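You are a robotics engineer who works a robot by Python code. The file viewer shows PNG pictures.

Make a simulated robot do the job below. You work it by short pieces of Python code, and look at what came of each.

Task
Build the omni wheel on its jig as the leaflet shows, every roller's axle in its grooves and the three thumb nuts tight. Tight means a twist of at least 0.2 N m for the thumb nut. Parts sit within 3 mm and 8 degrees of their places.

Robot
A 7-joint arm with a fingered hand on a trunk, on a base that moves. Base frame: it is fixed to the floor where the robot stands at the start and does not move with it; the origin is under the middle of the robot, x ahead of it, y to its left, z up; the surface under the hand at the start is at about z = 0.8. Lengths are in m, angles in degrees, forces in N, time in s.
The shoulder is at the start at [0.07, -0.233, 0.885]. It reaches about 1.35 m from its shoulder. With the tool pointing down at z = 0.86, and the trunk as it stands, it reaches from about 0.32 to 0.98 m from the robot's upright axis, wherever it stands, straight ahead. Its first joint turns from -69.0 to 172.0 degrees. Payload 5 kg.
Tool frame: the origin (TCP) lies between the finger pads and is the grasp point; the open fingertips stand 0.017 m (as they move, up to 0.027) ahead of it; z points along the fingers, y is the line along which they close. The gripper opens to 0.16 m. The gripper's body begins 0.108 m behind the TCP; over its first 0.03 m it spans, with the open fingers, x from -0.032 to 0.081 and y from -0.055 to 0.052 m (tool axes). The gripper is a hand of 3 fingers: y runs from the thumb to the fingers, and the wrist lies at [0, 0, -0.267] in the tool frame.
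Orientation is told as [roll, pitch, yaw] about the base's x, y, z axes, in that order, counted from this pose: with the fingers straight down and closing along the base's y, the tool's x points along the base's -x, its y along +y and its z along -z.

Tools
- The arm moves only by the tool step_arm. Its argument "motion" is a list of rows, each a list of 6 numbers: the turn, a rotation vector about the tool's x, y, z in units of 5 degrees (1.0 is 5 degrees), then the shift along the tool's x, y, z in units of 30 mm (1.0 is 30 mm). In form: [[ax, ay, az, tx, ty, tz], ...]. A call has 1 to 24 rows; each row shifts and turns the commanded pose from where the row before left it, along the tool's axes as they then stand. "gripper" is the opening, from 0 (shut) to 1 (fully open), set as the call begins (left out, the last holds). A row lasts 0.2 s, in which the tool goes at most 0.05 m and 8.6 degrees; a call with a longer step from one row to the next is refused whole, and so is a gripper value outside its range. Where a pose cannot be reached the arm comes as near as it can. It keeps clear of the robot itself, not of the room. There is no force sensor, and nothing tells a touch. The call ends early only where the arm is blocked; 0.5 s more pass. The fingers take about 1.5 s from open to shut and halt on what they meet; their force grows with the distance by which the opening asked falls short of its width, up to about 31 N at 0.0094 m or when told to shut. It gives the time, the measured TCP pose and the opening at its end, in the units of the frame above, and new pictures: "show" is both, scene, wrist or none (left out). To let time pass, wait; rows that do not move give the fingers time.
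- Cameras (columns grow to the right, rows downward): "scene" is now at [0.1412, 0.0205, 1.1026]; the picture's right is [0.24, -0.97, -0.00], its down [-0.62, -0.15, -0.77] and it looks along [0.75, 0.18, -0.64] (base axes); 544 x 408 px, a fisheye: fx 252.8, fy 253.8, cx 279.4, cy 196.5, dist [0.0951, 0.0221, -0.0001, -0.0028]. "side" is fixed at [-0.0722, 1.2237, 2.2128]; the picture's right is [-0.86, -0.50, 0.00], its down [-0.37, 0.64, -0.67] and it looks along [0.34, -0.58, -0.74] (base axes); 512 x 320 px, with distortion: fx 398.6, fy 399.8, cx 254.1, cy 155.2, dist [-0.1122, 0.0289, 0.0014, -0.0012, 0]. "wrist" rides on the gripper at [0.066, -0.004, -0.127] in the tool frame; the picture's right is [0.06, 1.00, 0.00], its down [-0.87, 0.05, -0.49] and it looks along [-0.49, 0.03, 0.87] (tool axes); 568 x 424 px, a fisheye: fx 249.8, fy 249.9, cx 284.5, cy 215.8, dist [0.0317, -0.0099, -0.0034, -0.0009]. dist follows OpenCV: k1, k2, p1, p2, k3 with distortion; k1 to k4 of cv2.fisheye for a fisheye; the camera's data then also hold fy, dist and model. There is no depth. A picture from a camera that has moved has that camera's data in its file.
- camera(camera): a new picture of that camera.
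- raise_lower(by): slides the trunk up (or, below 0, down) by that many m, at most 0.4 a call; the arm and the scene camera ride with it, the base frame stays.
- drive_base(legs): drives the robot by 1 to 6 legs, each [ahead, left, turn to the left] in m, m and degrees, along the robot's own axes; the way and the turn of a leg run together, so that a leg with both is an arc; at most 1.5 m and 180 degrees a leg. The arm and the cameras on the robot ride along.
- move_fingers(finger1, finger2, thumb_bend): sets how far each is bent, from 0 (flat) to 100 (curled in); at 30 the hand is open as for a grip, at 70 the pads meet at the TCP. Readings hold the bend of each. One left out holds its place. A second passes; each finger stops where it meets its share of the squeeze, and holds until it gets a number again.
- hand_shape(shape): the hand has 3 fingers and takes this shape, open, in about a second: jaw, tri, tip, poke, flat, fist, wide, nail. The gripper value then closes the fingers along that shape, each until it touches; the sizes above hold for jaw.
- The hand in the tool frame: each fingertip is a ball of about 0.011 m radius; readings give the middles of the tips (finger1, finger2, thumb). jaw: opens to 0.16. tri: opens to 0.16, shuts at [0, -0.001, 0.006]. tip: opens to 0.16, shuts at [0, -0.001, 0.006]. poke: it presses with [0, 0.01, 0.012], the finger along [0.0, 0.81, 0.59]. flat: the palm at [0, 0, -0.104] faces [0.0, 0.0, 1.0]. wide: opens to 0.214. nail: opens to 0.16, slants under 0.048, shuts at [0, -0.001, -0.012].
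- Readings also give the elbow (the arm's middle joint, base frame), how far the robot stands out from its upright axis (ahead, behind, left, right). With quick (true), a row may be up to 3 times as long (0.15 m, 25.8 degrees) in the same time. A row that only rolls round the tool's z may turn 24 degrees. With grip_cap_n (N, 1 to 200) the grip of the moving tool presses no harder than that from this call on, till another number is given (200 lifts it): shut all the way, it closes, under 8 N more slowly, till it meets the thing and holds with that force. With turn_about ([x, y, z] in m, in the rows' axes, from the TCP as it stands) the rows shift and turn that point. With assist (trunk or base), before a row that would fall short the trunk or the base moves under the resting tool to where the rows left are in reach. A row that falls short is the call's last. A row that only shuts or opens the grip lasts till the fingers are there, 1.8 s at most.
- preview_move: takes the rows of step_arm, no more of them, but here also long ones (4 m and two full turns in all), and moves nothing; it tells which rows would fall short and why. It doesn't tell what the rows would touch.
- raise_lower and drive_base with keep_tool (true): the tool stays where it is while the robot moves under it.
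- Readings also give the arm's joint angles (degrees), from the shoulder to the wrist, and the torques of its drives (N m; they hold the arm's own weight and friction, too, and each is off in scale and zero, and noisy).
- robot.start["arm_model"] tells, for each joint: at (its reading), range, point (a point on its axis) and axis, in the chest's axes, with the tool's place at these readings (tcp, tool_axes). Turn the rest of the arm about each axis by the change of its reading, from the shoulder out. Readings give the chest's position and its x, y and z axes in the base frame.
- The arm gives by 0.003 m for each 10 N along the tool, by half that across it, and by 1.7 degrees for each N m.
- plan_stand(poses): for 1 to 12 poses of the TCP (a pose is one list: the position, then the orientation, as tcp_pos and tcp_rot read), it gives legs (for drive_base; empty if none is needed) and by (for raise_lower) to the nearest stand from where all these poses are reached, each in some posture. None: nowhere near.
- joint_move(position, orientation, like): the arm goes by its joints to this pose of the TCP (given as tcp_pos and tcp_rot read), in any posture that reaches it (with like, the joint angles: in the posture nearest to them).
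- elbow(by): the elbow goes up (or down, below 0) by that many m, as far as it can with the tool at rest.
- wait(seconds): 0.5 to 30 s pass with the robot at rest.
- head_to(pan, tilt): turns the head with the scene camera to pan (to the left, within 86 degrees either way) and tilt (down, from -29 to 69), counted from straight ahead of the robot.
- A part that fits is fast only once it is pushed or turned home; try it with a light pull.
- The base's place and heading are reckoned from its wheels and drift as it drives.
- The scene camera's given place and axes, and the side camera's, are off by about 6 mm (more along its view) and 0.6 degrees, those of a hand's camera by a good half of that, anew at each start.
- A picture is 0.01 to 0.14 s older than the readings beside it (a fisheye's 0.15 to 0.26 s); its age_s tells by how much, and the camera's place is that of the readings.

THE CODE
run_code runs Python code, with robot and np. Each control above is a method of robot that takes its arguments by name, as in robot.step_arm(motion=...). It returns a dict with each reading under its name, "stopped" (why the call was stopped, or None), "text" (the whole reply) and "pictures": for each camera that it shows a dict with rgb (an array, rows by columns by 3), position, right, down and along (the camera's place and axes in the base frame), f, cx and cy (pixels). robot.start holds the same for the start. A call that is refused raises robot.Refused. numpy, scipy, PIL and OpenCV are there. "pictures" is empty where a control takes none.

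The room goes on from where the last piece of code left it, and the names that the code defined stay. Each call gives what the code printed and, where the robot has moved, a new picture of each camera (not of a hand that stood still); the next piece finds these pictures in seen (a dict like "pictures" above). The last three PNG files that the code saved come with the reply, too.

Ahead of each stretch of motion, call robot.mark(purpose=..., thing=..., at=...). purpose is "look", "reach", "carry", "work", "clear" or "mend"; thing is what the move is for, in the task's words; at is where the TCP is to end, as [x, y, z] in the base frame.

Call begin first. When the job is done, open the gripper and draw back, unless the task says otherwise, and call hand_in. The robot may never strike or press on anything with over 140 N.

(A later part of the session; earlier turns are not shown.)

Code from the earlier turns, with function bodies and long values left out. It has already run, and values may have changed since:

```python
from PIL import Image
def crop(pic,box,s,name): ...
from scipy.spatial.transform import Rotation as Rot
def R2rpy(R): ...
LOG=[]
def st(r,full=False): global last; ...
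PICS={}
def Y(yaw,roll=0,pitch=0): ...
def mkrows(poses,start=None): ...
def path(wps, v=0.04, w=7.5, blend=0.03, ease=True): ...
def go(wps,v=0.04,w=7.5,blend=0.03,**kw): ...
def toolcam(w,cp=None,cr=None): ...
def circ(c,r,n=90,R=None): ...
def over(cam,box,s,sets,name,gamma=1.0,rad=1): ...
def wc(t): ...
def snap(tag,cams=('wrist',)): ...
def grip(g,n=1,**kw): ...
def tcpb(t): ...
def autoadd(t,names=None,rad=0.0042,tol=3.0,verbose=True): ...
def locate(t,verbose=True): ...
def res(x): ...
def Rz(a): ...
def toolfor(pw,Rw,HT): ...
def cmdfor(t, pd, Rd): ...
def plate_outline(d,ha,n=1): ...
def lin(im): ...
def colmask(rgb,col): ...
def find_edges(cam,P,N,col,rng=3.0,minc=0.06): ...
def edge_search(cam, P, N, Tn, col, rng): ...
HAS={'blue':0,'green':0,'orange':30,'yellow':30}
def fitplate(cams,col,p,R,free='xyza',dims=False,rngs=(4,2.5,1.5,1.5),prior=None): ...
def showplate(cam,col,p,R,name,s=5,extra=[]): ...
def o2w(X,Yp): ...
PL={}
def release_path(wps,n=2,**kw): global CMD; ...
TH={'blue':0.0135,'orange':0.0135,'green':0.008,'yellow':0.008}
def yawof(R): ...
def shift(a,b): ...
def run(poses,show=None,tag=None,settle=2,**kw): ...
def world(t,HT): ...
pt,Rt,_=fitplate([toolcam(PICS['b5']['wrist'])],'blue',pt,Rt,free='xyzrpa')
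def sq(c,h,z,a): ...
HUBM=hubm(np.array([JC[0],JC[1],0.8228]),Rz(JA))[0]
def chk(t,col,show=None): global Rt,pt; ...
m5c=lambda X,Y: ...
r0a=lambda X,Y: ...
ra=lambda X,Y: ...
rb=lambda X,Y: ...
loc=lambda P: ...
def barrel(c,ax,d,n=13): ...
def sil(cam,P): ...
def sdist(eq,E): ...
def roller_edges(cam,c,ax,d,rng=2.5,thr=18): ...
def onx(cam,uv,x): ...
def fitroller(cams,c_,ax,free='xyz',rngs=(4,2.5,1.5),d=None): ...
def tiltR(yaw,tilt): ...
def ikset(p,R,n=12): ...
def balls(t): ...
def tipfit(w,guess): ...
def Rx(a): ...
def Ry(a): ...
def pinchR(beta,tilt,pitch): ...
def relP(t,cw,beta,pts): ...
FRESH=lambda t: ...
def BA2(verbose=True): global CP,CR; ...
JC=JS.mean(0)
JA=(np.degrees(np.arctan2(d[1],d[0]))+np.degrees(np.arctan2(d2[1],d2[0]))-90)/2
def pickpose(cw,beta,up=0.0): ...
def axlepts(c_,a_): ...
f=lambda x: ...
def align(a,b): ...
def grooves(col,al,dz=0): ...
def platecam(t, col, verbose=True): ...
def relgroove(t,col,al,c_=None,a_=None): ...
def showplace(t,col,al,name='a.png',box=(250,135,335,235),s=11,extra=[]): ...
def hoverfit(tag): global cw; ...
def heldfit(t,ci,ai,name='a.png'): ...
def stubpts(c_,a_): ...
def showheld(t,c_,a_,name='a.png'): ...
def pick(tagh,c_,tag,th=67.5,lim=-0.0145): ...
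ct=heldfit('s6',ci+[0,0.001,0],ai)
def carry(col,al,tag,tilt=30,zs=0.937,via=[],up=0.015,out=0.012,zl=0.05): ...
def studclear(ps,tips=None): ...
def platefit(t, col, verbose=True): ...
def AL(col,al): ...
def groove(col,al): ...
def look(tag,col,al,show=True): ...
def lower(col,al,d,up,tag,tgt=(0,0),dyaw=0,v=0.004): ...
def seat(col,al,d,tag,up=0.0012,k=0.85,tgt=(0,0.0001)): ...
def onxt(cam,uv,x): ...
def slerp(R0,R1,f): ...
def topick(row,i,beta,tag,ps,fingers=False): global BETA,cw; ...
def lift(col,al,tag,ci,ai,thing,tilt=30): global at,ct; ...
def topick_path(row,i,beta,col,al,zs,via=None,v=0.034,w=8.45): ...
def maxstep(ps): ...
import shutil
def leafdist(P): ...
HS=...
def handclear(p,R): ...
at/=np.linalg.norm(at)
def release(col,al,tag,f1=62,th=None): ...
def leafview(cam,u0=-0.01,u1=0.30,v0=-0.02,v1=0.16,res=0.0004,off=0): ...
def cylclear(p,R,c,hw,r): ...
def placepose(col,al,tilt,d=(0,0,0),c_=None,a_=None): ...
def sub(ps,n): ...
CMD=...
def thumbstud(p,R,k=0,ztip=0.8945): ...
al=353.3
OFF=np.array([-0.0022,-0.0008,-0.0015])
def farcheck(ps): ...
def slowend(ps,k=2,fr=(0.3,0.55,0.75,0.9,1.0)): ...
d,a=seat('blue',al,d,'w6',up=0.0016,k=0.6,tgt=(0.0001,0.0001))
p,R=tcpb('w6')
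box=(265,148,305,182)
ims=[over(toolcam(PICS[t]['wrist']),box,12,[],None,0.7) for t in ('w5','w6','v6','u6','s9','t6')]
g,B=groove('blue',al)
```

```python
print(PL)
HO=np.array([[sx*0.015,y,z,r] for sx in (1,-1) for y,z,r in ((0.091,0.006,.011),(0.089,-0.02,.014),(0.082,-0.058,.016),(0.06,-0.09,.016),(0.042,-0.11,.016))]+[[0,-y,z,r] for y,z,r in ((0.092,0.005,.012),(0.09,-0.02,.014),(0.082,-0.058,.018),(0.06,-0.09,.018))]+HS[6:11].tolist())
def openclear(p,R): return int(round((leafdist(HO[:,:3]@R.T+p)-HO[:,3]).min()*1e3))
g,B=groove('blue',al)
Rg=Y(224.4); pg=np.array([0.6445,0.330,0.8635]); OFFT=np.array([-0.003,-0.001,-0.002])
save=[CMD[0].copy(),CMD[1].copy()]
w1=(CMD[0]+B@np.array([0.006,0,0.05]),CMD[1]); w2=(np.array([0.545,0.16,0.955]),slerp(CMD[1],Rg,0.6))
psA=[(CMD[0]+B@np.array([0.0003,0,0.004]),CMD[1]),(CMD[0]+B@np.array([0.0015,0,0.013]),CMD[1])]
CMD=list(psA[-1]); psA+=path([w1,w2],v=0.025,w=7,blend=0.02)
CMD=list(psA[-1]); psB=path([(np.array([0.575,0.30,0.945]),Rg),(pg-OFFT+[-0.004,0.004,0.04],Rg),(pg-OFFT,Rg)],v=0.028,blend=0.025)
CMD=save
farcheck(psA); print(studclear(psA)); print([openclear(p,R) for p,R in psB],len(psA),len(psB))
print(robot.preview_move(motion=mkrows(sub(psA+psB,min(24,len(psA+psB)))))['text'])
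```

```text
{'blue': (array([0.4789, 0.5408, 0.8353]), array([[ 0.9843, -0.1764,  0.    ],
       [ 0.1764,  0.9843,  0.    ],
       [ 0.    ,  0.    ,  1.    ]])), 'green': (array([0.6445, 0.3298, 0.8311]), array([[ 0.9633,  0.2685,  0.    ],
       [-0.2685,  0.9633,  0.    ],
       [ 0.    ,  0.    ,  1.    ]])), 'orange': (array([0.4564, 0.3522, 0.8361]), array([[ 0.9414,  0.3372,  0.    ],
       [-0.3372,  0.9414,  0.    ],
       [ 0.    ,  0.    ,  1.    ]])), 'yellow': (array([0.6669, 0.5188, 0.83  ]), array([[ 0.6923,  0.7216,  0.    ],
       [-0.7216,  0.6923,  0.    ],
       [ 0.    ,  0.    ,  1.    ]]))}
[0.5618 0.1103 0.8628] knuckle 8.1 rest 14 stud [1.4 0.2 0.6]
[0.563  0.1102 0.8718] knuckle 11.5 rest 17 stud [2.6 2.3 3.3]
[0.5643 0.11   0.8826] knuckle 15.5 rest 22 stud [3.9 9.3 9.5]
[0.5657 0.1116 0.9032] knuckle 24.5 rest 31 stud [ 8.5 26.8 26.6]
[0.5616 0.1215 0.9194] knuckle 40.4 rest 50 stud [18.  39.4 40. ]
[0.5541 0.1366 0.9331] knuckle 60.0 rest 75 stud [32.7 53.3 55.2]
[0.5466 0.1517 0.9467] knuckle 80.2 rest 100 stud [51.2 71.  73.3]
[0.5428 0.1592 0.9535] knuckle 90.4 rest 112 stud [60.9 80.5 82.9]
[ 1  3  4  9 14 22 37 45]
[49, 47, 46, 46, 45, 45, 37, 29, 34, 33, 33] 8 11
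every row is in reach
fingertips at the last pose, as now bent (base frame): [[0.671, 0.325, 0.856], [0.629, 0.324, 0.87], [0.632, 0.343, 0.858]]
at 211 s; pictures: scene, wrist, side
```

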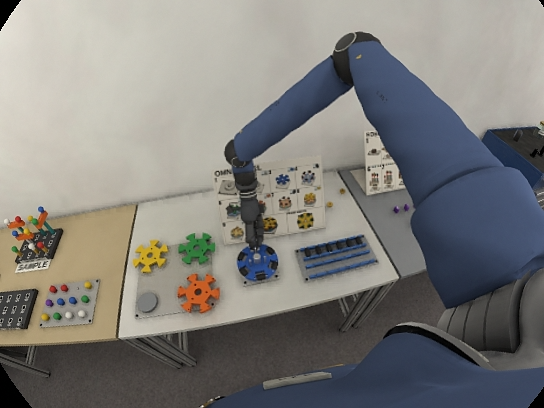

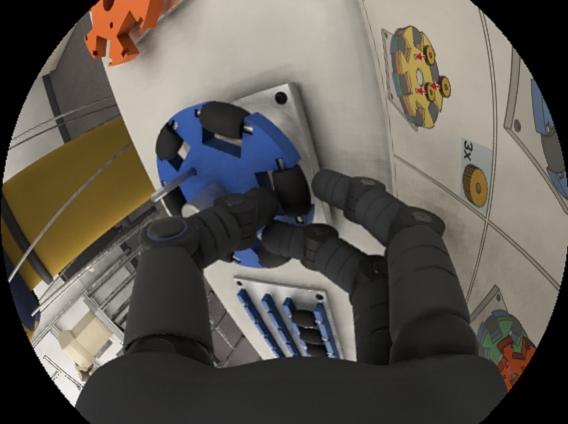

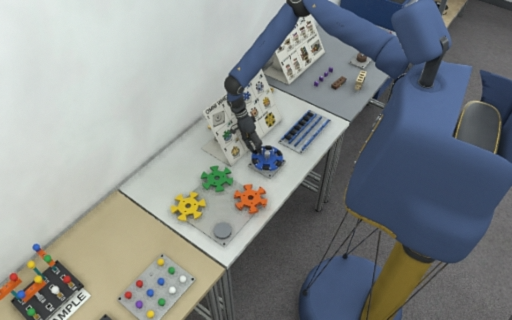

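```python
robot.mark(purpose='clear',thing='roller set in its grooves',at=[float(v) for v in psA[-1][0]])
run(psA)
robot.mark(purpose='reach',thing='green cover',at=[0.6445,0.330,0.833])
run(psB,gripper=1.0,grip_cap_n=15,tag='g1'); print(last['fingertips'])
autoadd('g1'); locate('g1')
pG,RG_,_=fitplate([wc('g1')],'green',*PL['green'],free='xyza')
showplate(wc('g1'),'green',pG,RG_,'a.png')
```

```text
t 213.1 pos [0.5429, 0.16, 0.9533] rot [-9.4, -4.5, -127.7] w 0.0305 stopped None q [108.4, 21.6, -131.3, 110.4, -51.4, 15.1, -147.9]
   err mm [-2.1  0.  -1.7] deg [-0.04 -0.22  0.23]
t 215.8 pos [0.6438, 0.3308, 0.8635] rot [0.1, 0.1, -135.2] w 0.1597 stopped None q [98.3, 2.7, -129.3, 89.6, -51.2, 8.1, -138.0]
   err mm [-3.7 -0.2 -2. ] deg [-0.   -0.14  0.4 ]
g1 tcp est [0.6436 0.3306 0.8634] minus cmd mm [-3.9 -0.4 -2.1] deg [-0.02 -0.15  0.44]
[[0.0155, 0.0912, 0.0061], [-0.0158, 0.0903, 0.0067], [0.0002, -0.0923, 0.0054]]
g1 [('jFL', array([-0.5, -0.5])), ('jNL', array([-0.4,  0.3]))]
g1 tcp [0.6438 0.3297 0.8635] [   0.19    0.14 -135.22] minus cmd [-3.7 -1.3 -2. ] px 0.32
green p [0.6443 0.3297 0.8299] rpy [  0.     0.   -15.68] n 180 med px 0.12 sd [0.04 0.04 0.09 0.82]
at 216 s; pictures: scene, wrist, side, a.png
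```

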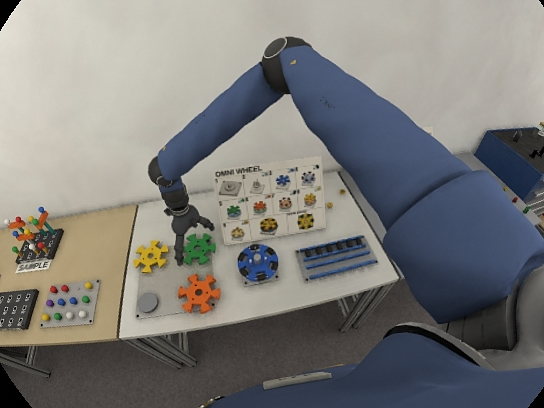

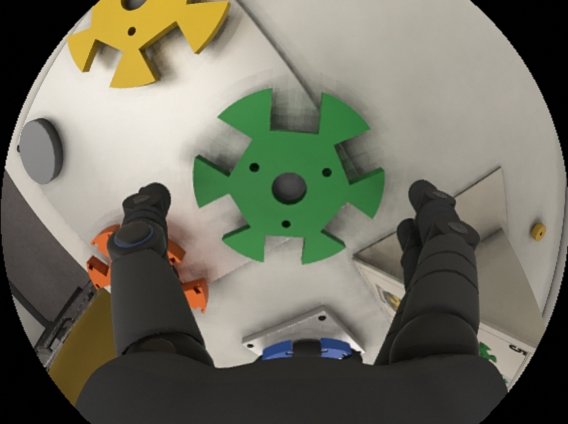

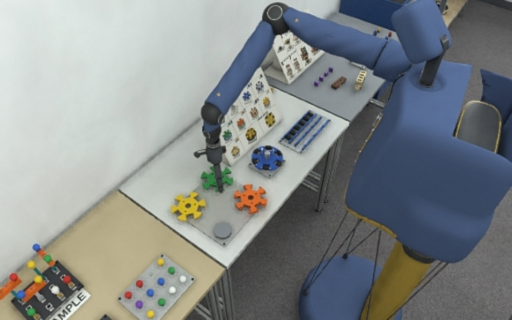

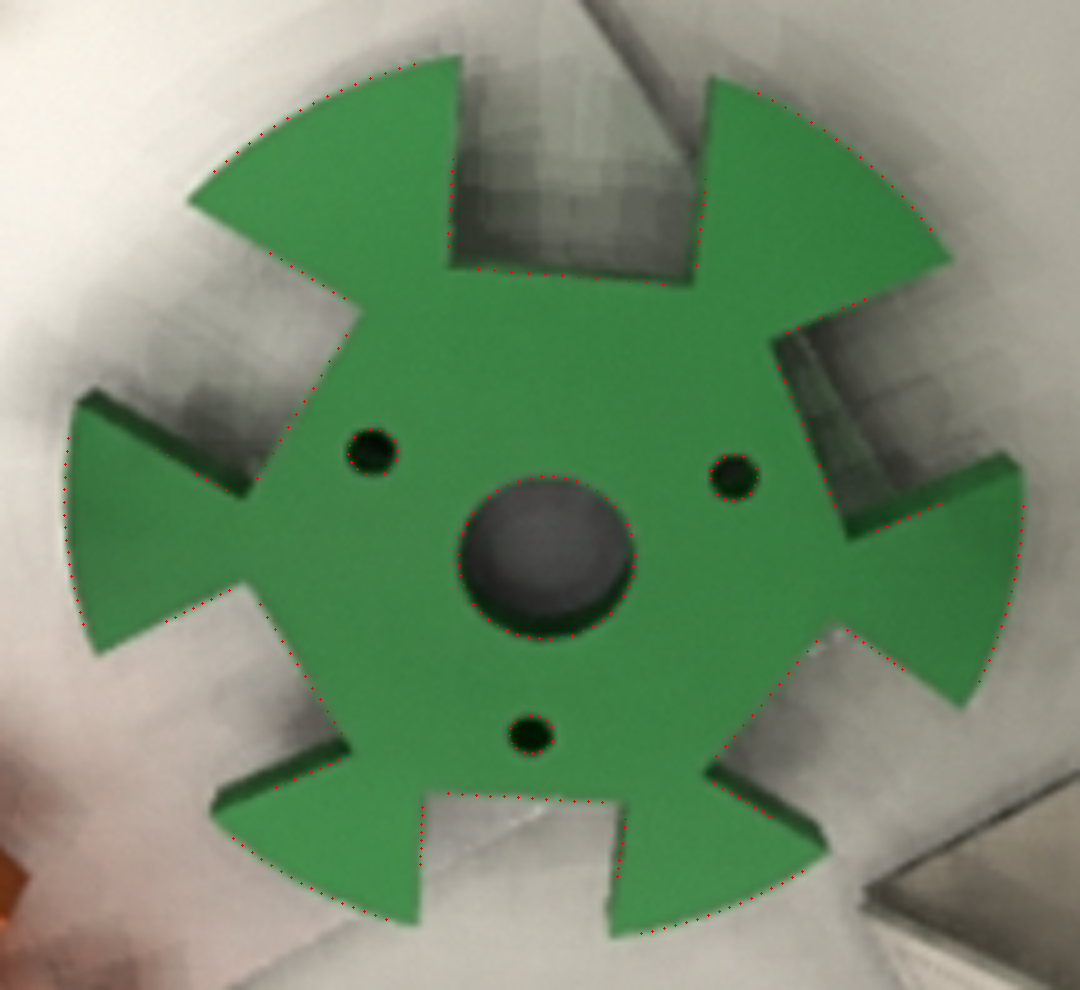

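```python
def gripplate(tagh,col,pw,Rw,ztop,tag):
    global pt,Rt
    p,R=tcpb(tagh); ang=np.degrees(np.arctan2(Rw[1,0],Rw[0,0])); yaw=R2rpy(R)[2]
    dy=((ang+30-(yaw+90))+30)%60-30; Rd=Y(yaw+dy); pd_=pw+[0,0,ztop]
    pc,Rc=cmdfor(tagh,pd_,Rd); print('move',np.round((pc-CMD[0])*1e3,1),'dyaw',round(dy,2))
    mid=pc.copy(); mid[2]=CMD[0][2]-0.012
    go([(mid,Rc),(pc,Rc)],v=0.012,blend=0.006)
    run([(pc,Rc)]*1,gripper=0.0,grip_cap_n=15)
    run([(pc+[0,0,0.002],Rc),(pc+[0,0,0.006],Rc),(pc+[0,0,0.012],Rc)],tag=tag); print(last['fingertips'])
    pt,Rt,_=fitplate([toolcam(PICS[tag]['wrist'])],col,Rd.T@(pw-pd_),Rd.T@Rw,free='xyzrpa')
    showplate(toolcam(PICS[tag]['wrist']),col,pt,Rt,'a.png')
```

```text
at 216 s; pictures: none, as the robot has not moved
```

```python
def gripplate(tagh,col,pw,Rw,ztop,tag,thing,cap=15):
    global pt,Rt
    p,R=tcpb(tagh); ang=np.degrees(np.arctan2(Rw[1,0],Rw[0,0])); yaw=R2rpy(R)[2]
    dy=((ang+30-(yaw+90))+30)%60-30; Rd=Y(yaw+dy); pd_=pw+[0,0,ztop]
    pc,Rc=cmdfor(tagh,pd_,Rd); print('move',np.round((pc-CMD[0])*1e3,1),'dyaw',round(dy,2))
    mid=pc.copy(); mid[2]=CMD[0][2]-0.012
    go([(mid,Rc),(pc,Rc)],v=0.012,blend=0.006)
    grip(0.0,1,grip_cap_n=cap); print(last['fingertips'])
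    assert 0.138<last['grip_width']<0.149
    robot.mark(purpose='carry',thing=thing,at=[float(JC[0]),float(JC[1]),ZTOP[col]+ztop])
    run([(pc+[0,0,0.002],Rc),(pc+[0,0,0.006],Rc),(pc+[0,0,0.012],Rc)],tag=tag); print(last['fingertips'])
    pt,Rt,_=fitplate([toolcam(PICS[tag]['wrist'])],col,Rd.T@(pw-pd_),Rd.T@Rw,free='xyzrpa')
    showplate(toolcam(PICS[tag]['wrist']),col,pt,Rt,'a.png')
ZTOP={'green':0.8587,'orange':0.8725,'yellow':0.8805}
gripplate('g1','green',pG+[0,0,0.0002],RG_,0.0022,'g2','green cover onto the studs')
```

```text
move [  0.6  -0.1 -31.2] dyaw -0.46
t 217.0 pos [0.6456, 0.3305, 0.8321] rot [-0.1, 0.0, -135.8] w 0.1597 stopped None q [95.9, 2.1, -130.2, 87.3, -50.2, 7.3, -138.6]
   err mm [-2.5 -0.4 -2.2] deg [ 0.04 -0.16  0.26]
t 218.9 pos [0.6453, 0.3298, 0.8322] rot [0.0, 0.1, -135.7] w 0.1376 stopped None q [95.9, 2.3, -130.3, 87.5, -50.2, 7.1, -138.6]
   err mm [-2.8 -1.1 -2.1] deg [ 0.04 -0.31  0.36]
[[0.0156, 0.0777, 0.0064], [-0.0149, 0.0791, 0.0058], [-0.0005, -0.0825, 0.0052]]
Traceback (most recent call last):
  File "code130", line 15, in <module>
    gripplate('g1','green',pG+[0,0,0.0002],RG_,0.0022,'g2','green cover onto the studs')
    ~~~~~~~~~^^^^^^^^^^^^^^^^^^^^^^^^^^^^^^^^^^^^^^^^^^^^^^^^^^^^^^^^^^^^^^^^^^^^^^^^^^^
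  File "code130", line 9, in gripplate
    assert 0.138<last['grip_width']<0.149
           ^^^^^^^^^^^^^^^^^^^^^^^^^^^^^^
AssertionError
at 219 s; pictures: scene, wrist, side
```

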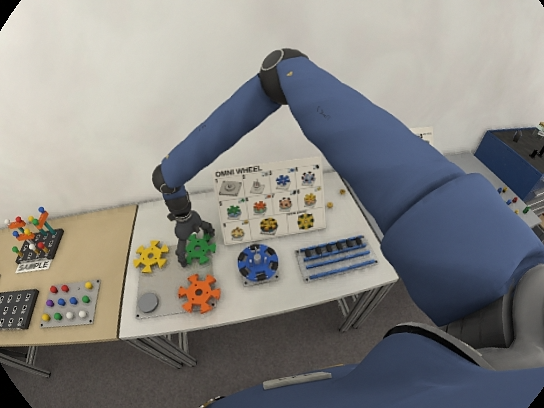

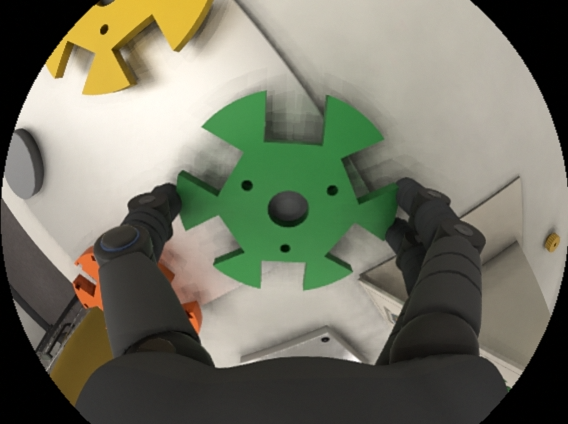

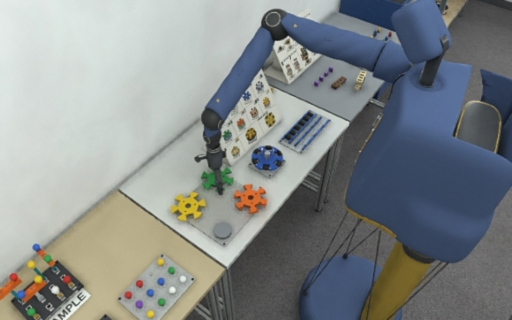

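```python
print(sorted({(round(r['time_s']),r['grip_width']) for r in LOG if 0.13<r['grip_width']<0.155}))
print([(t,PICS[t]['r']['fingertips']) for t in PICS if 0.13<PICS[t]['r']['grip_width']<0.15][:3])
snap('g2a')
p,R=tcpb('g2a')
pt,Rt,_=fitplate([toolcam(PICS['g2a']['wrist'])],'green',R.T@(pG-p),R.T@RG_,free='xyzrpa')
cam=toolcam(PICS['g2a']['wrist'])
Image.fromarray(np.hstack([over(cam,(140,160,215,250),8,[],None,0.6),over(cam,(365,160,440,250),8,[],None,0.6)])).save('a.png')
```

```text
[(50, 0.1347), (72, 0.1384), (75, 0.1375), (76, 0.1375), (78, 0.1376), (79, 0.1376), (81, 0.1376), (82, 0.1498), (219, 0.1376)]
[('m7', [[0.0154, 0.0677, 0.0056], [-0.0151, 0.0679, 0.0049], [0.0003, -0.0842, 0.0049]]), ('b3', [[0.0146, 0.0785, 0.0056], [-0.0149, 0.0786, 0.0068], [0.0001, -0.081, 0.0058]]), ('b4', [[0.0146, 0.0785, 0.0056], [-0.0149, 0.0786, 0.0068], [0.0001, -0.081, 0.0058]])]
g2a tcp est [0.6456 0.3296 0.8326] minus cmd mm [-2.4 -1.4 -1.7] deg [ 0.09 -0.25  0.32]
green p [-0.0011 -0.0006  0.003 ] rpy [179.93  -0.36  60.02] n 164 med px 0.11 sd [0.04 0.03 0.08 1.74 1.47 0.85]
at 219 s; pictures: a.png
```

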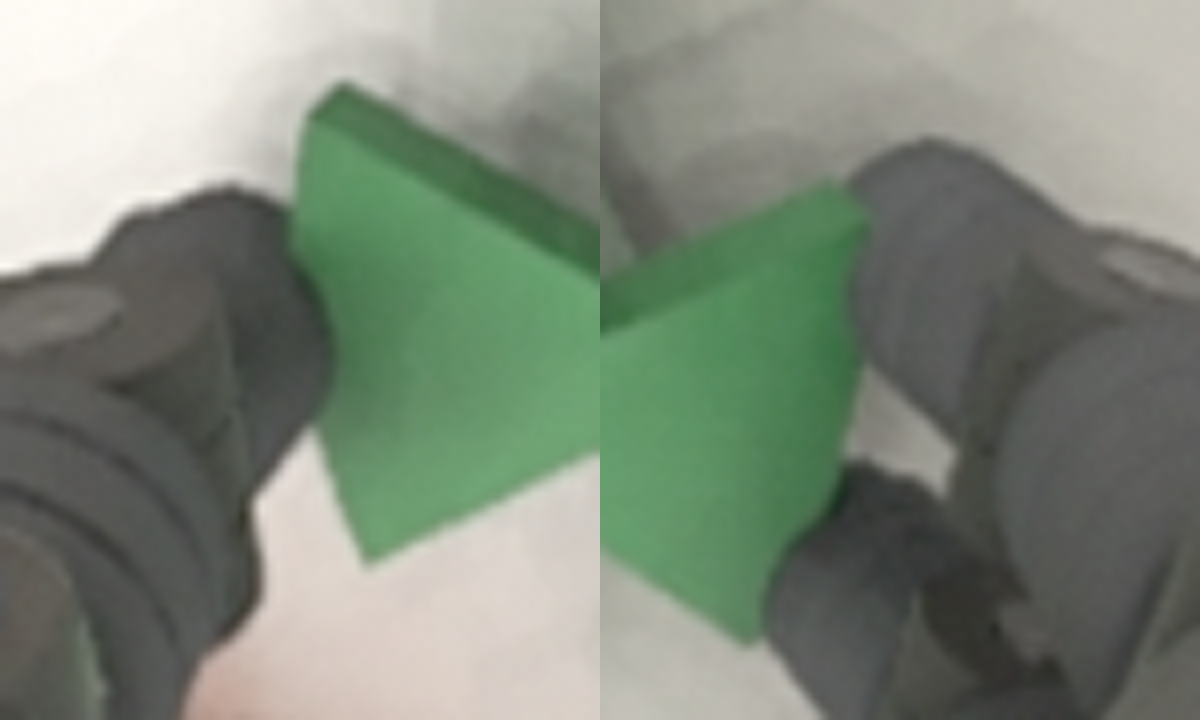

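```python
def liftplate(col,tag,thing):
    global pt,Rt
    pc,Rc=CMD
    robot.mark(purpose='carry',thing=thing,at=[float(JC[0]),float(JC[1]),ZTOP[col]+0.003])
    run([(pc+[0,0,0.002],Rc),(pc+[0,0,0.006],Rc),(pc+[0,0,0.012],Rc)],tag=tag); print(last['fingertips'])
    pt,Rt,_=fitplate([toolcam(PICS[tag]['wrist'])],col,pt,Rt,free='xyzrpa')
    showplate(toolcam(PICS[tag]['wrist']),col,pt,Rt,'a.png')
liftplate('green','g2','green cover onto the studs')
print(np.round(HUBM[0],4) if isinstance(HUBM,list) else type(HUBM), len(HUBM))
```

```text
t 220.0 pos [0.6445, 0.3309, 0.8451] rot [-0.1, 0.2, -135.8] w 0.1375 stopped None q [96.7, 2.5, -129.8, 88.2, -50.7, 7.6, -138.2]
   err mm [-3.6 -0.  -1.2] deg [ 0.18 -0.31  0.26]
g2 tcp est [0.6455 0.3304 0.8448] minus cmd mm [-2.6 -0.5 -1.5] deg [ 0.11 -0.22  0.31]
[[0.0156, 0.0777, 0.0064], [-0.0149, 0.0791, 0.0058], [-0.0005, -0.0825, 0.0052]]
green p [-0.0011 -0.0009  0.0032] rpy [179.41  -0.53  59.97] n 154 med px 0.1 sd [0.04 0.03 0.08 1.76 1.5  0.84] 
[[0.5381 0.1214 0.8328]
 [0.5384 0.1241 0.8328]
 [0.5384 0.1267 0.8328]
 [0.5382 0.1294 0.8328]
 [0.5379 0.132  0.8328]
 [0.5374 0.1347 0.8328]
 [0.5367 0.1372 0.8328]
 [0.5358 0.1397 0.8328]
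 [0.5347 0.1422 0.8328]
 [0.5335 0.1446 0.8328]
 [0.5321 0.1468 0.8328]
 [0.5305 0.149  0.8328]
 [0.5289 0.1511 0.8328]
 [0.527  0.153  0.8328]
 [0.5251 0.1548 0.8328]
 [0.523  0.1565 0.8328]
 [0.5208 0.158  0.8328]
 [0.5185 0.1593 0.8328]
 [0.5161 0.1605 0.8328]
 [0.5136 0.1616 0.8328]
 [0.5111 0.1624 0.8328]
 [0.5085 0.1631 0.8328]
 [0.5059 0.1636 0.8328]
 [0.5033 0.1639 0.8328]
 [0.5006 0.164  0.8328]
 [0.4979 0.1639 0.8328]
 [0.4953 0.1637 0.8328]
 [0.4927 0.1632 0.8328]
 [0.4901 0.1626 0.8328]
 [0.4875 0.1618 0.8328]
 [0.485  0.1609 0.8328]
 [0.4826 0.1597 0.8328]
 [0.4803 0.1584 0.8328]
 [0.4781 0.1569 0.8328]
 [0.476  0.1553 0.8328]
 [0.474  0.1536 0.8328]
 [0.4721 0.1517 0.8328]
 [0.4703 0.1496 0.8328]
 [0.4688 0.1475 0.8328]
 [0.4673 0.1452 0.8328]
 [0.466  0.1429 0.8328]
 [0.4649 0.1405 0.8328]
 [0.464  0.138  0.8328]
 [0.4632 0.1354 0.8328]
 [0.4627 0.1328 0.8328]
 [0.4623 0.1302 0.8328]
 [0.462  0.1275 0.8328]
 [0.462  0.1249 0.8328]
 [0.4622 0.1222 0.8328]
 [0.4625 0.1196 0.8328]
 [0.463  0.1169 0.8328]
 [0.4637 0.1144 0.8328]
 [0.4646 0.1119 0.8328]
 [0.4657 0.1094 0.8328]
 [0.4669 0.107  0.8328]
 [0.4683 0.1048 0.8328]
 [0.4699 0.1026 0.8328]
 [0.4715 0.1005 0.8328]
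 [0.4734 0.0986 0.8328]
 [0.4753 0.0968 0.8328]
 [0.4774 0.0951 0.8328]
 [0.4796 0.0936 0.8328]
 [0.4819 0.0923 0.8328]
 [0.4843 0.0911 0.8328]
 [0.4868 0.09   0.8328]
 [0.4893 0.0892 0.8328]
 [0.4919 0.0885 0.8328]
 [0.4945 0.088  0.8328]
 [0.4971 0.0877 0.8328]
 [0.4998 0.0876 0.8328]
 [0.5025 0.0877 0.8328]
 [0.5051 0.0879 0.8328]
 [0.5077 0.0884 0.8328]
 [0.5103 0.089  0.8328]
 [0.5129 0.0898 0.8328]
 [0.5154 0.0907 0.8328]
 [0.5178 0.0919 0.8328]
 [0.5201 0.0932 0.8328]
 [0.5223 0.0947 0.8328]
 [0.5244 0.0963 0.8328]
 [0.5264 0.098  0.8328]
 [0.5283 0.0999 0.8328]
 [0.5301 0.102  0.8328]
 [0.5316 0.1041 0.8328]
 [0.5331 0.1064 0.8328]
 [0.5344 0.1087 0.8328]
 [0.5355 0.1111 0.8328]
 [0.5364 0.1136 0.8328]
 [0.5372 0.1162 0.8328]
 [0.5377 0.1188 0.8328]] 3
at 220 s; pictures: scene, wrist, side, a.png
```

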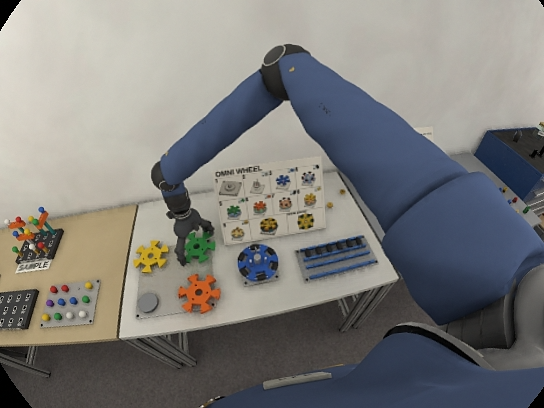

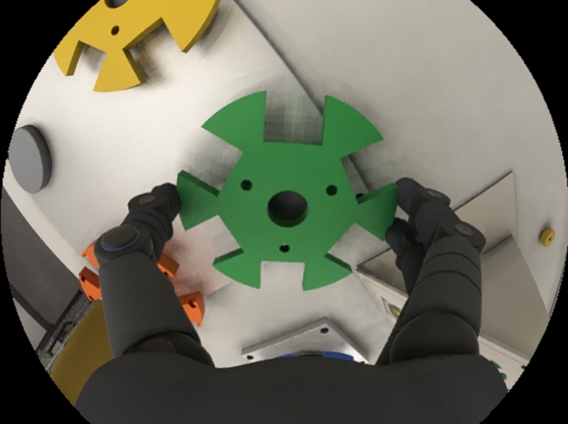

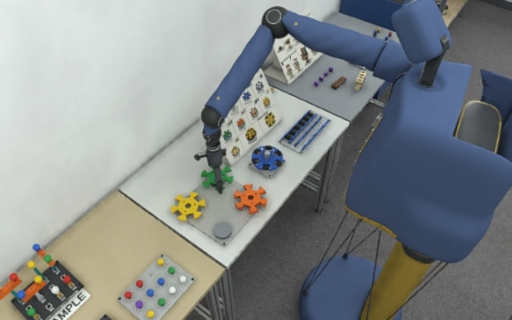

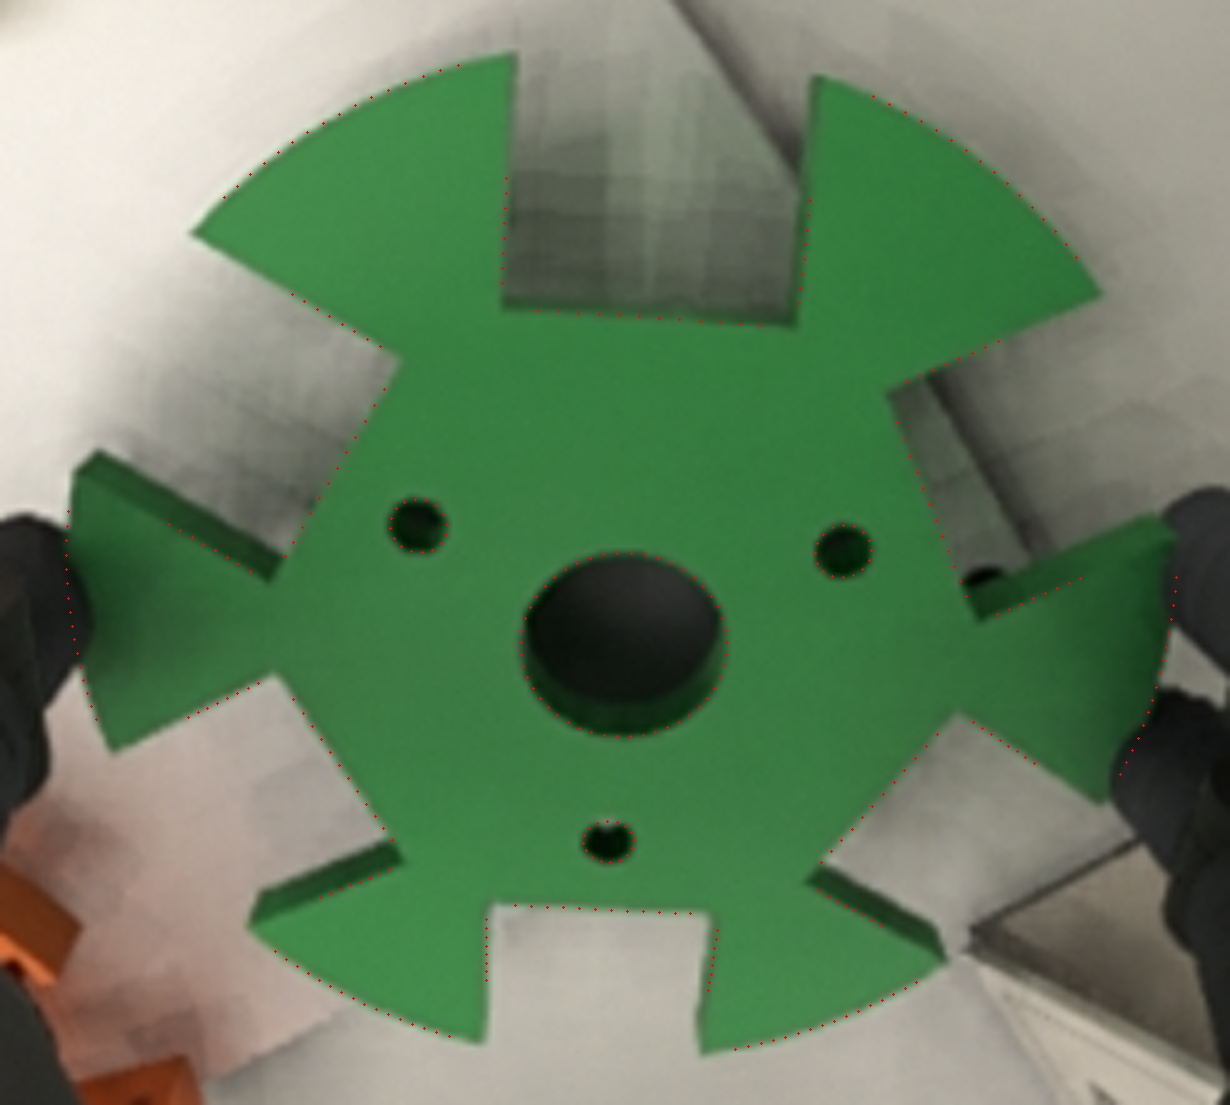

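```python
def studmodel(dx=0,dy=0,da=0,zs=np.linspace(0.855,0.8935,12)):
    return [np.c_[np.tile(JC[:2]+[dx,dy]+0.03*Rz(JA+da+120*k)[:2,0],(len(zs),1)),zs] for k in range(3)]
ims=[]
for t in ('q1','s7','t4','u4','v4','w4'):
    ims.append(over(wc(t),(155,145,255,225),5,studmodel()+[circ(np.r_[JC[:2],0.881],0.012,40)],None,0.8,rad=1))
Image.fromarray(np.vstack([np.hstack(ims[:3]),np.hstack(ims[3:])])).save('a.png')
```

```text
at 220 s; pictures: a.png
```

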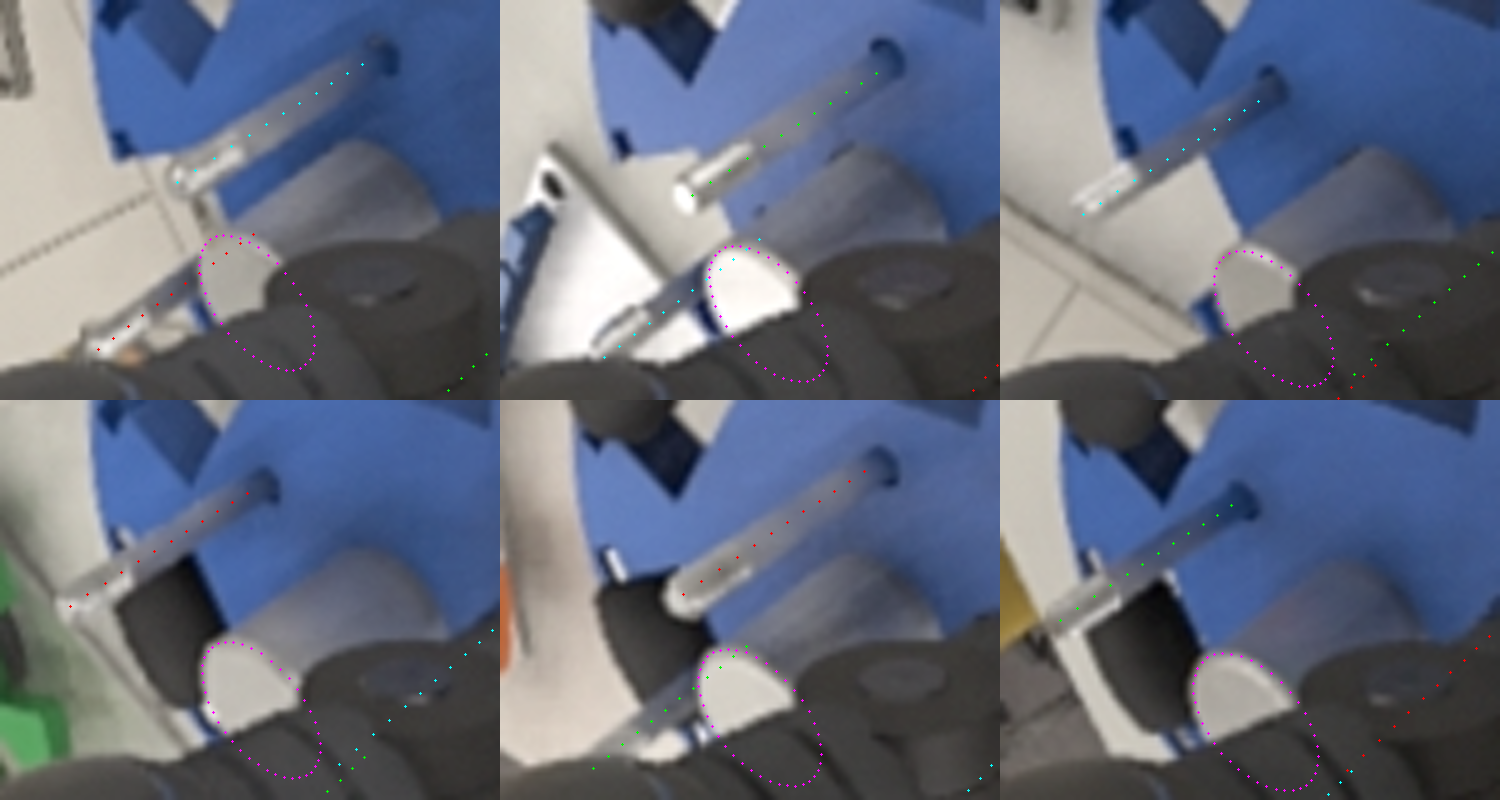

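```python
HC=np.array([0.4993,0.1251]); HA=-6.6; ZT=0.8945
def hubsets(): return studmodel(HC[0]-JC[0],HC[1]-JC[1],HA-JA,np.linspace(0.885,ZT,4))+[np.vstack([circ(np.r_[HC+0.03*Rz(HA+120*k)[:2,0],ZT],0.0025,16) for k in range(3)]),circ(np.r_[HC,0.881],0.012,40)]
def platetarget(col,ztop,ang=None):
    a_now=np.degrees(np.arctan2(*(CMD[1]@Rt)[[1,0],0])); a_t=HA-HAS[col]; a_t=a_t+120*round((a_now-a_t)/120) if ang is None else ang
    return toolfor(np.r_[HC,ztop],Rz(a_t),(pt,Rt))
pj,Rj=platetarget('green',ZT+0.008+0.004); print(pj,R2rpy(Rj))
OFF=np.array([-0.0018,-0.0006,-0.0018]); Rjc=Rz(-0.3)@Rj
ps=path([(np.array([0.635,0.335,0.905]),CMD[1]),(np.array([0.54,0.28,0.928]),slerp(CMD[1],Rjc,0.5)),(pj-OFF+[0,0,0.016],Rjc),(pj-OFF,Rjc)],v=0.024,blend=0.03)
print(len(ps),[openclear(p,R) for p,R in ps],np.round([p[2] for p,R in ps],3))
tx=robot.preview_move(motion=mkrows(ps))['text']; assert 'every row is in reach' in tx
run(ps,tag='g3')
def chk2(t,col,name='a.png'):
    global pt,Rt
    autoadd(t); locate(t); pt,Rt,_=fitplate([toolcam(PICS[t]['wrist'])],col,pt,Rt,free='xyzrpa')
    p,R=tcpb(t); pw=p+R@pt; Rw=R@Rt; e_=Rot.from_matrix(Rw).as_euler('xyz',degrees=True); dy=(e_[2]+HAS[col]-HA+60)%120-60
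    print('plate top',np.round(pw,4),'off hub mm',np.round((pw[:2]-HC)*1e3,2),'tilt',np.round(e_[:2],2),'dyaw',round(dy,2),'torques',last['joint torques'])
    if name: over(wc(t),(225,160,355,270),9,hubsets(),name,0.8,rad=2)
    return pw,Rw,dy
pw,Rw,dy=chk2('g3','green')
```

```text
[0.5007 0.1254 0.9098] [   0.1601    0.7787 -126.6318]
16 [34, 32, 31, 29, 32, 40, 48, 57, 63, 65, 67, 69, 71, 72, 71, 66] [0.858 0.88  0.898 0.909 0.914 0.919 0.923 0.927 0.928 0.928 0.928 0.928 0.928 0.928 0.923 0.912]
t 223.8 pos [0.5004, 0.1241, 0.9099] rot [0.5, 0.8, -126.8] w 0.1375 stopped None q [102.4, 27.3, -128.4, 120.5, -55.9, -7.0, -145.9]
   err mm [-2.1 -1.9 -1.7] deg [-0.19 -0.28  0.13]
g3 tcp est [0.5008 0.1238 0.9093] minus cmd mm [-1.6 -2.2 -2.2] deg [-0.19 -0.19  0.16]
g3 [('rFL', array([ 0.4, -0.1])), ('rNL', array([ 0.4, -0.3]))]
g3 tcp [0.5003 0.124  0.9096] [   0.4     0.72 -126.75] minus cmd [-2.1 -1.9 -2. ] px 0.09
green p [-0.001  -0.0009  0.0032] rpy [179.35  -0.52  59.97] n 164 med px 0.14 sd [0.04 0.03 0.08 2.   1.6  1.  ] 
plate top [0.4991 0.1238 0.9063] off hub mm [-0.25 -1.32] tilt [-0.22 -0.19] dyaw -0.13 torques [44.22, -0.27, 17.86, -0.87, -0.08, -0.19, 0.28]
at 224 s; pictures: scene, wrist, side, a.png
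```

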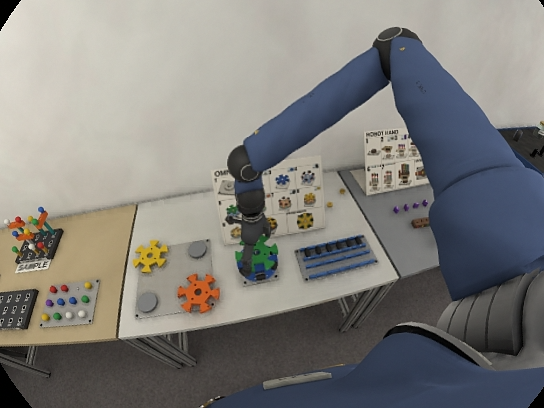

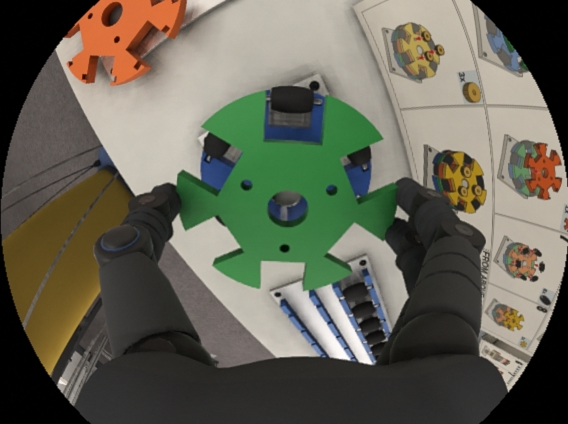

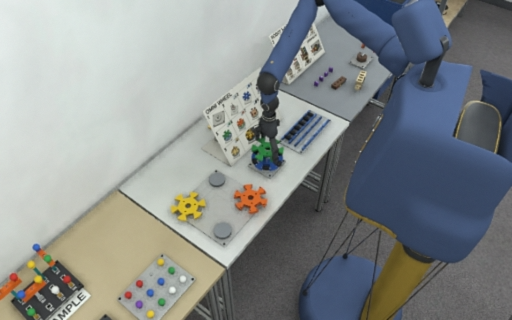

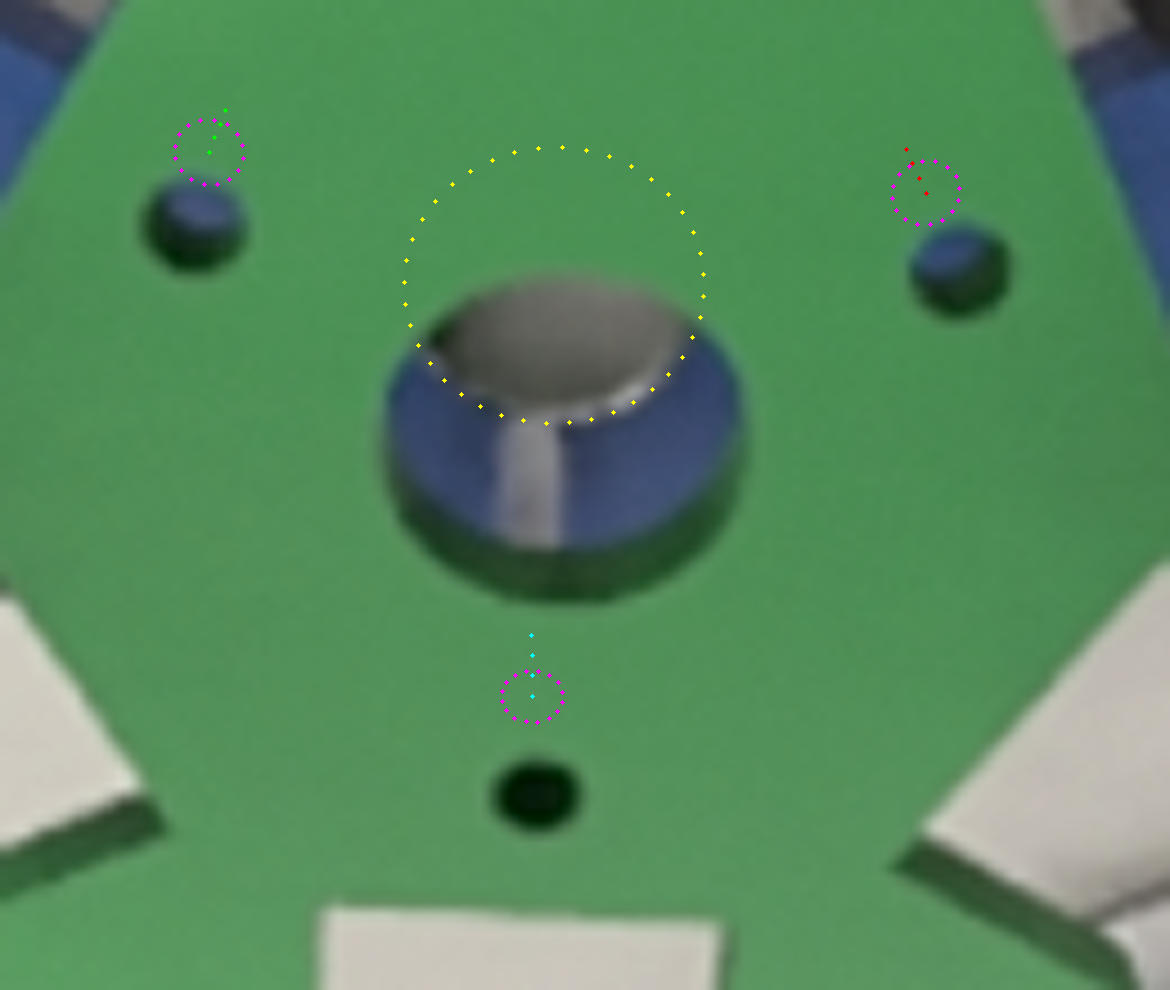

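```python
def thread_on(col,pw,dy,ztop,tag):
    dxy=np.r_[HC-pw[:2],0]; R=Rz(-dy*0.7)@CMD[1]; p=CMD[0]+dxy; h=pw[2]-TH[col]-ZT; tot=pw[2]-ztop
    zs=[max(h-0.0025,0.0003),h-0.001]; z=h+0.002
    while z<tot-0.001: zs.append(z); z+=0.0035
    zs.append(tot); run([(p-[0,0,z],R) for z in zs],tag=tag); return chk2(tag,col)
pw,Rw,dy=thread_on('green',pw,dy,0.8925,'g4')
```

```text
t 225.4 pos [0.5009, 0.1262, 0.8967] rot [0.5, 0.8, -126.8] w 0.1381 stopped None q [101.2, 27.0, -128.7, 119.7, -55.5, -7.9, -146.3]
   err mm [-1.8 -1.1 -1. ] deg [-0.19 -0.28  0.04]
g4 tcp est [0.5012 0.1262 0.8969] minus cmd mm [-1.5 -1.1 -0.8] deg [-0.18 -0.23  0.07]
g4 [('rFL', array([-0.3, -0. ])), ('rNL', array([-0.6,  0.1]))]
g4 tcp [0.5015 0.1255 0.8965] [   0.46    0.78 -126.74] minus cmd [-1.2 -1.8 -1.3] px 0.09
green p [-0.001  -0.0008  0.0033] rpy [179.76  -0.25  59.92] n 164 med px 0.14 sd [0.04 0.04 0.08 1.85 1.62 1.07] 
plate top [0.5002 0.1252 0.8932] off hub mm [0.91 0.13] tilt [ 0.21 -0.54] dyaw -0.06 torques [43.31, 0.09, 19.16, -0.12, 0.01, -0.32, 0.27]
at 225 s; pictures: scene, wrist, side, a.png
```

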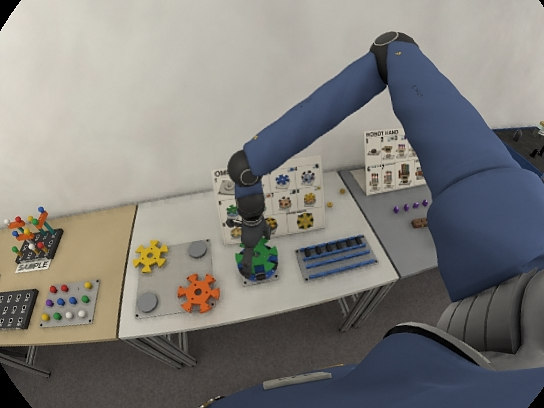

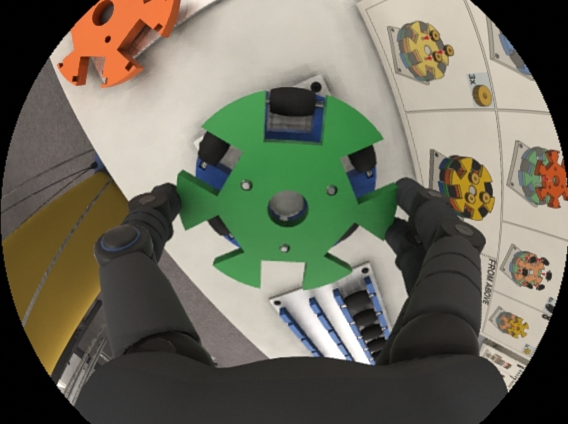

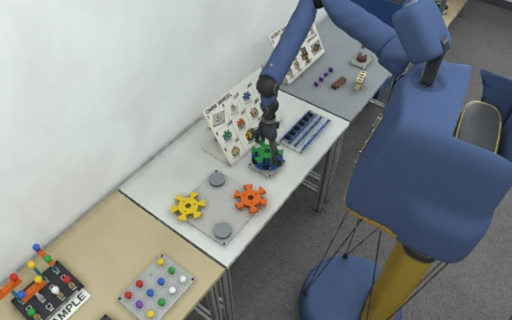

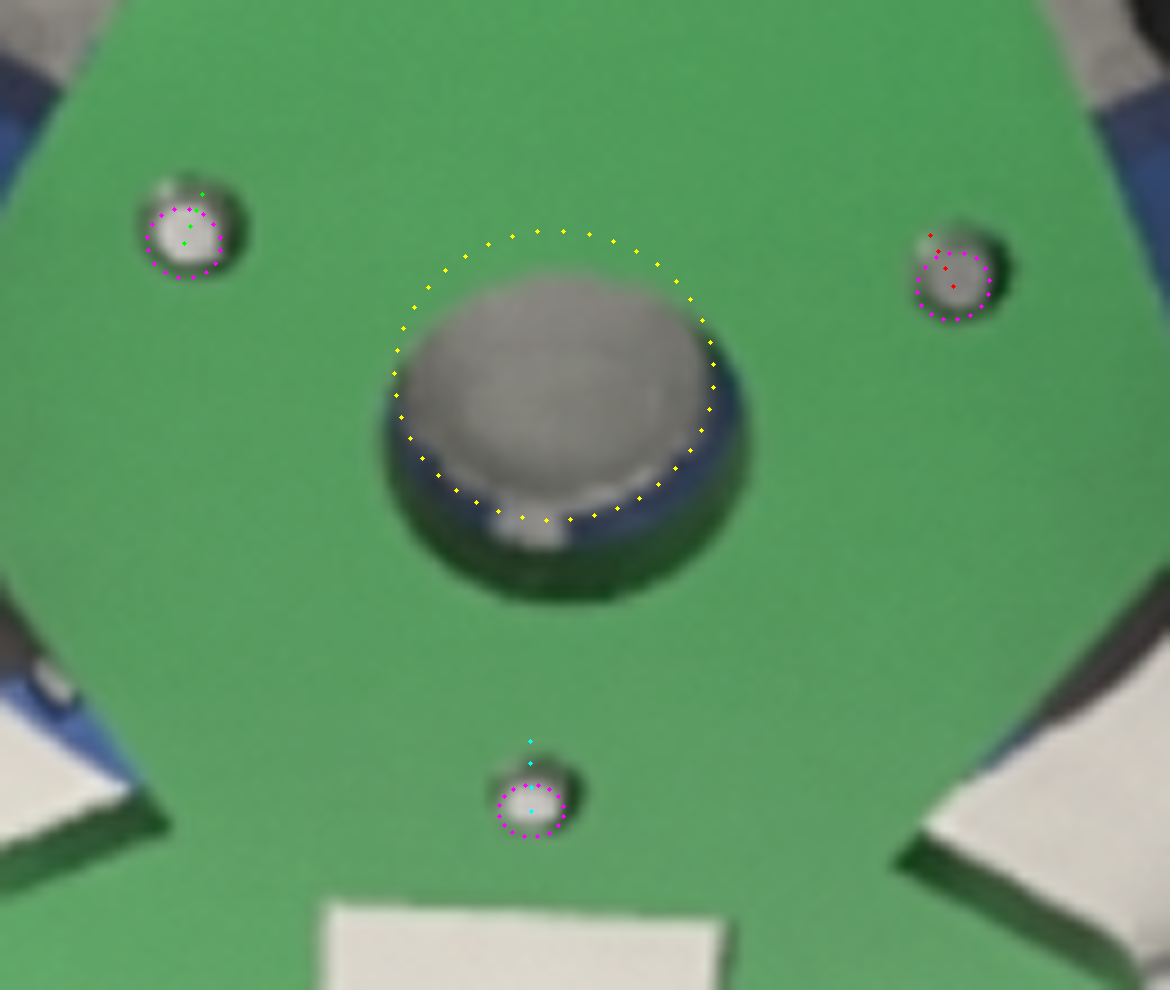

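```python
def slide(col,pw,dxy,zend,tag):
    p=CMD[0]+np.r_[dxy,0]; tot=pw[2]-zend; zs=[0.002,0.005]
    z=0.009
    while z<tot-0.005: zs.append(z); z+=0.005
    zs+=[tot-0.003,tot-0.001,tot] if tot-0.003>zs[-1] else [tot-0.001,tot]
    run([(p-[0,0,z],CMD[1]) for z in zs],tag=tag); return chk2(tag,col,None)
pw,Rw,dy=slide('green',pw,[-0.0005,0.0002],0.8593,'g5'); print(last['fingertips'])
crop(PICS['g5']['wrist'],(150,70,420,300),4,'a.png')
```

```text
t 227.7 pos [0.5007, 0.1261, 0.8634] rot [0.1, 0.8, -126.7] w 0.1382 stopped None q [96.3, 27.8, -126.6, 117.5, -56.8, -10.6, -148.5]
   err mm [-1.5 -1.4 -0.5] deg [0.05 0.04 0.14]
g5 tcp est [0.5007 0.1254 0.8637] minus cmd mm [-1.5 -2.1 -0.1] deg [-0.03  0.04  0.15]
g5 [('rFL', array([0.2, 0.2])), ('rNL', array([-0.1,  0.7]))]
g5 tcp [0.5007 0.125  0.8629] [   0.18    0.77 -126.75] minus cmd [-1.5 -2.5 -1. ] px 0.15
green p [-0.001  -0.0007  0.0032] rpy [179.4   -0.63  59.97] n 119 med px 0.09 sd [0.04 0.04 0.08 1.86 1.56 0.95] 
plate top [0.4996 0.1246 0.8597] off hub mm [ 0.32 -0.46] tilt [-0.02  0.09] dyaw -0.12 torques [43.55, 0.94, 19.24, 0.18, 0.28, -0.15, 0.18]
[[0.0156, 0.0777, 0.0064], [-0.0152, 0.0788, 0.0068], [-0.0005, -0.0825, 0.0052]]
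at 228 s; pictures: scene, wrist, side, a.png
```

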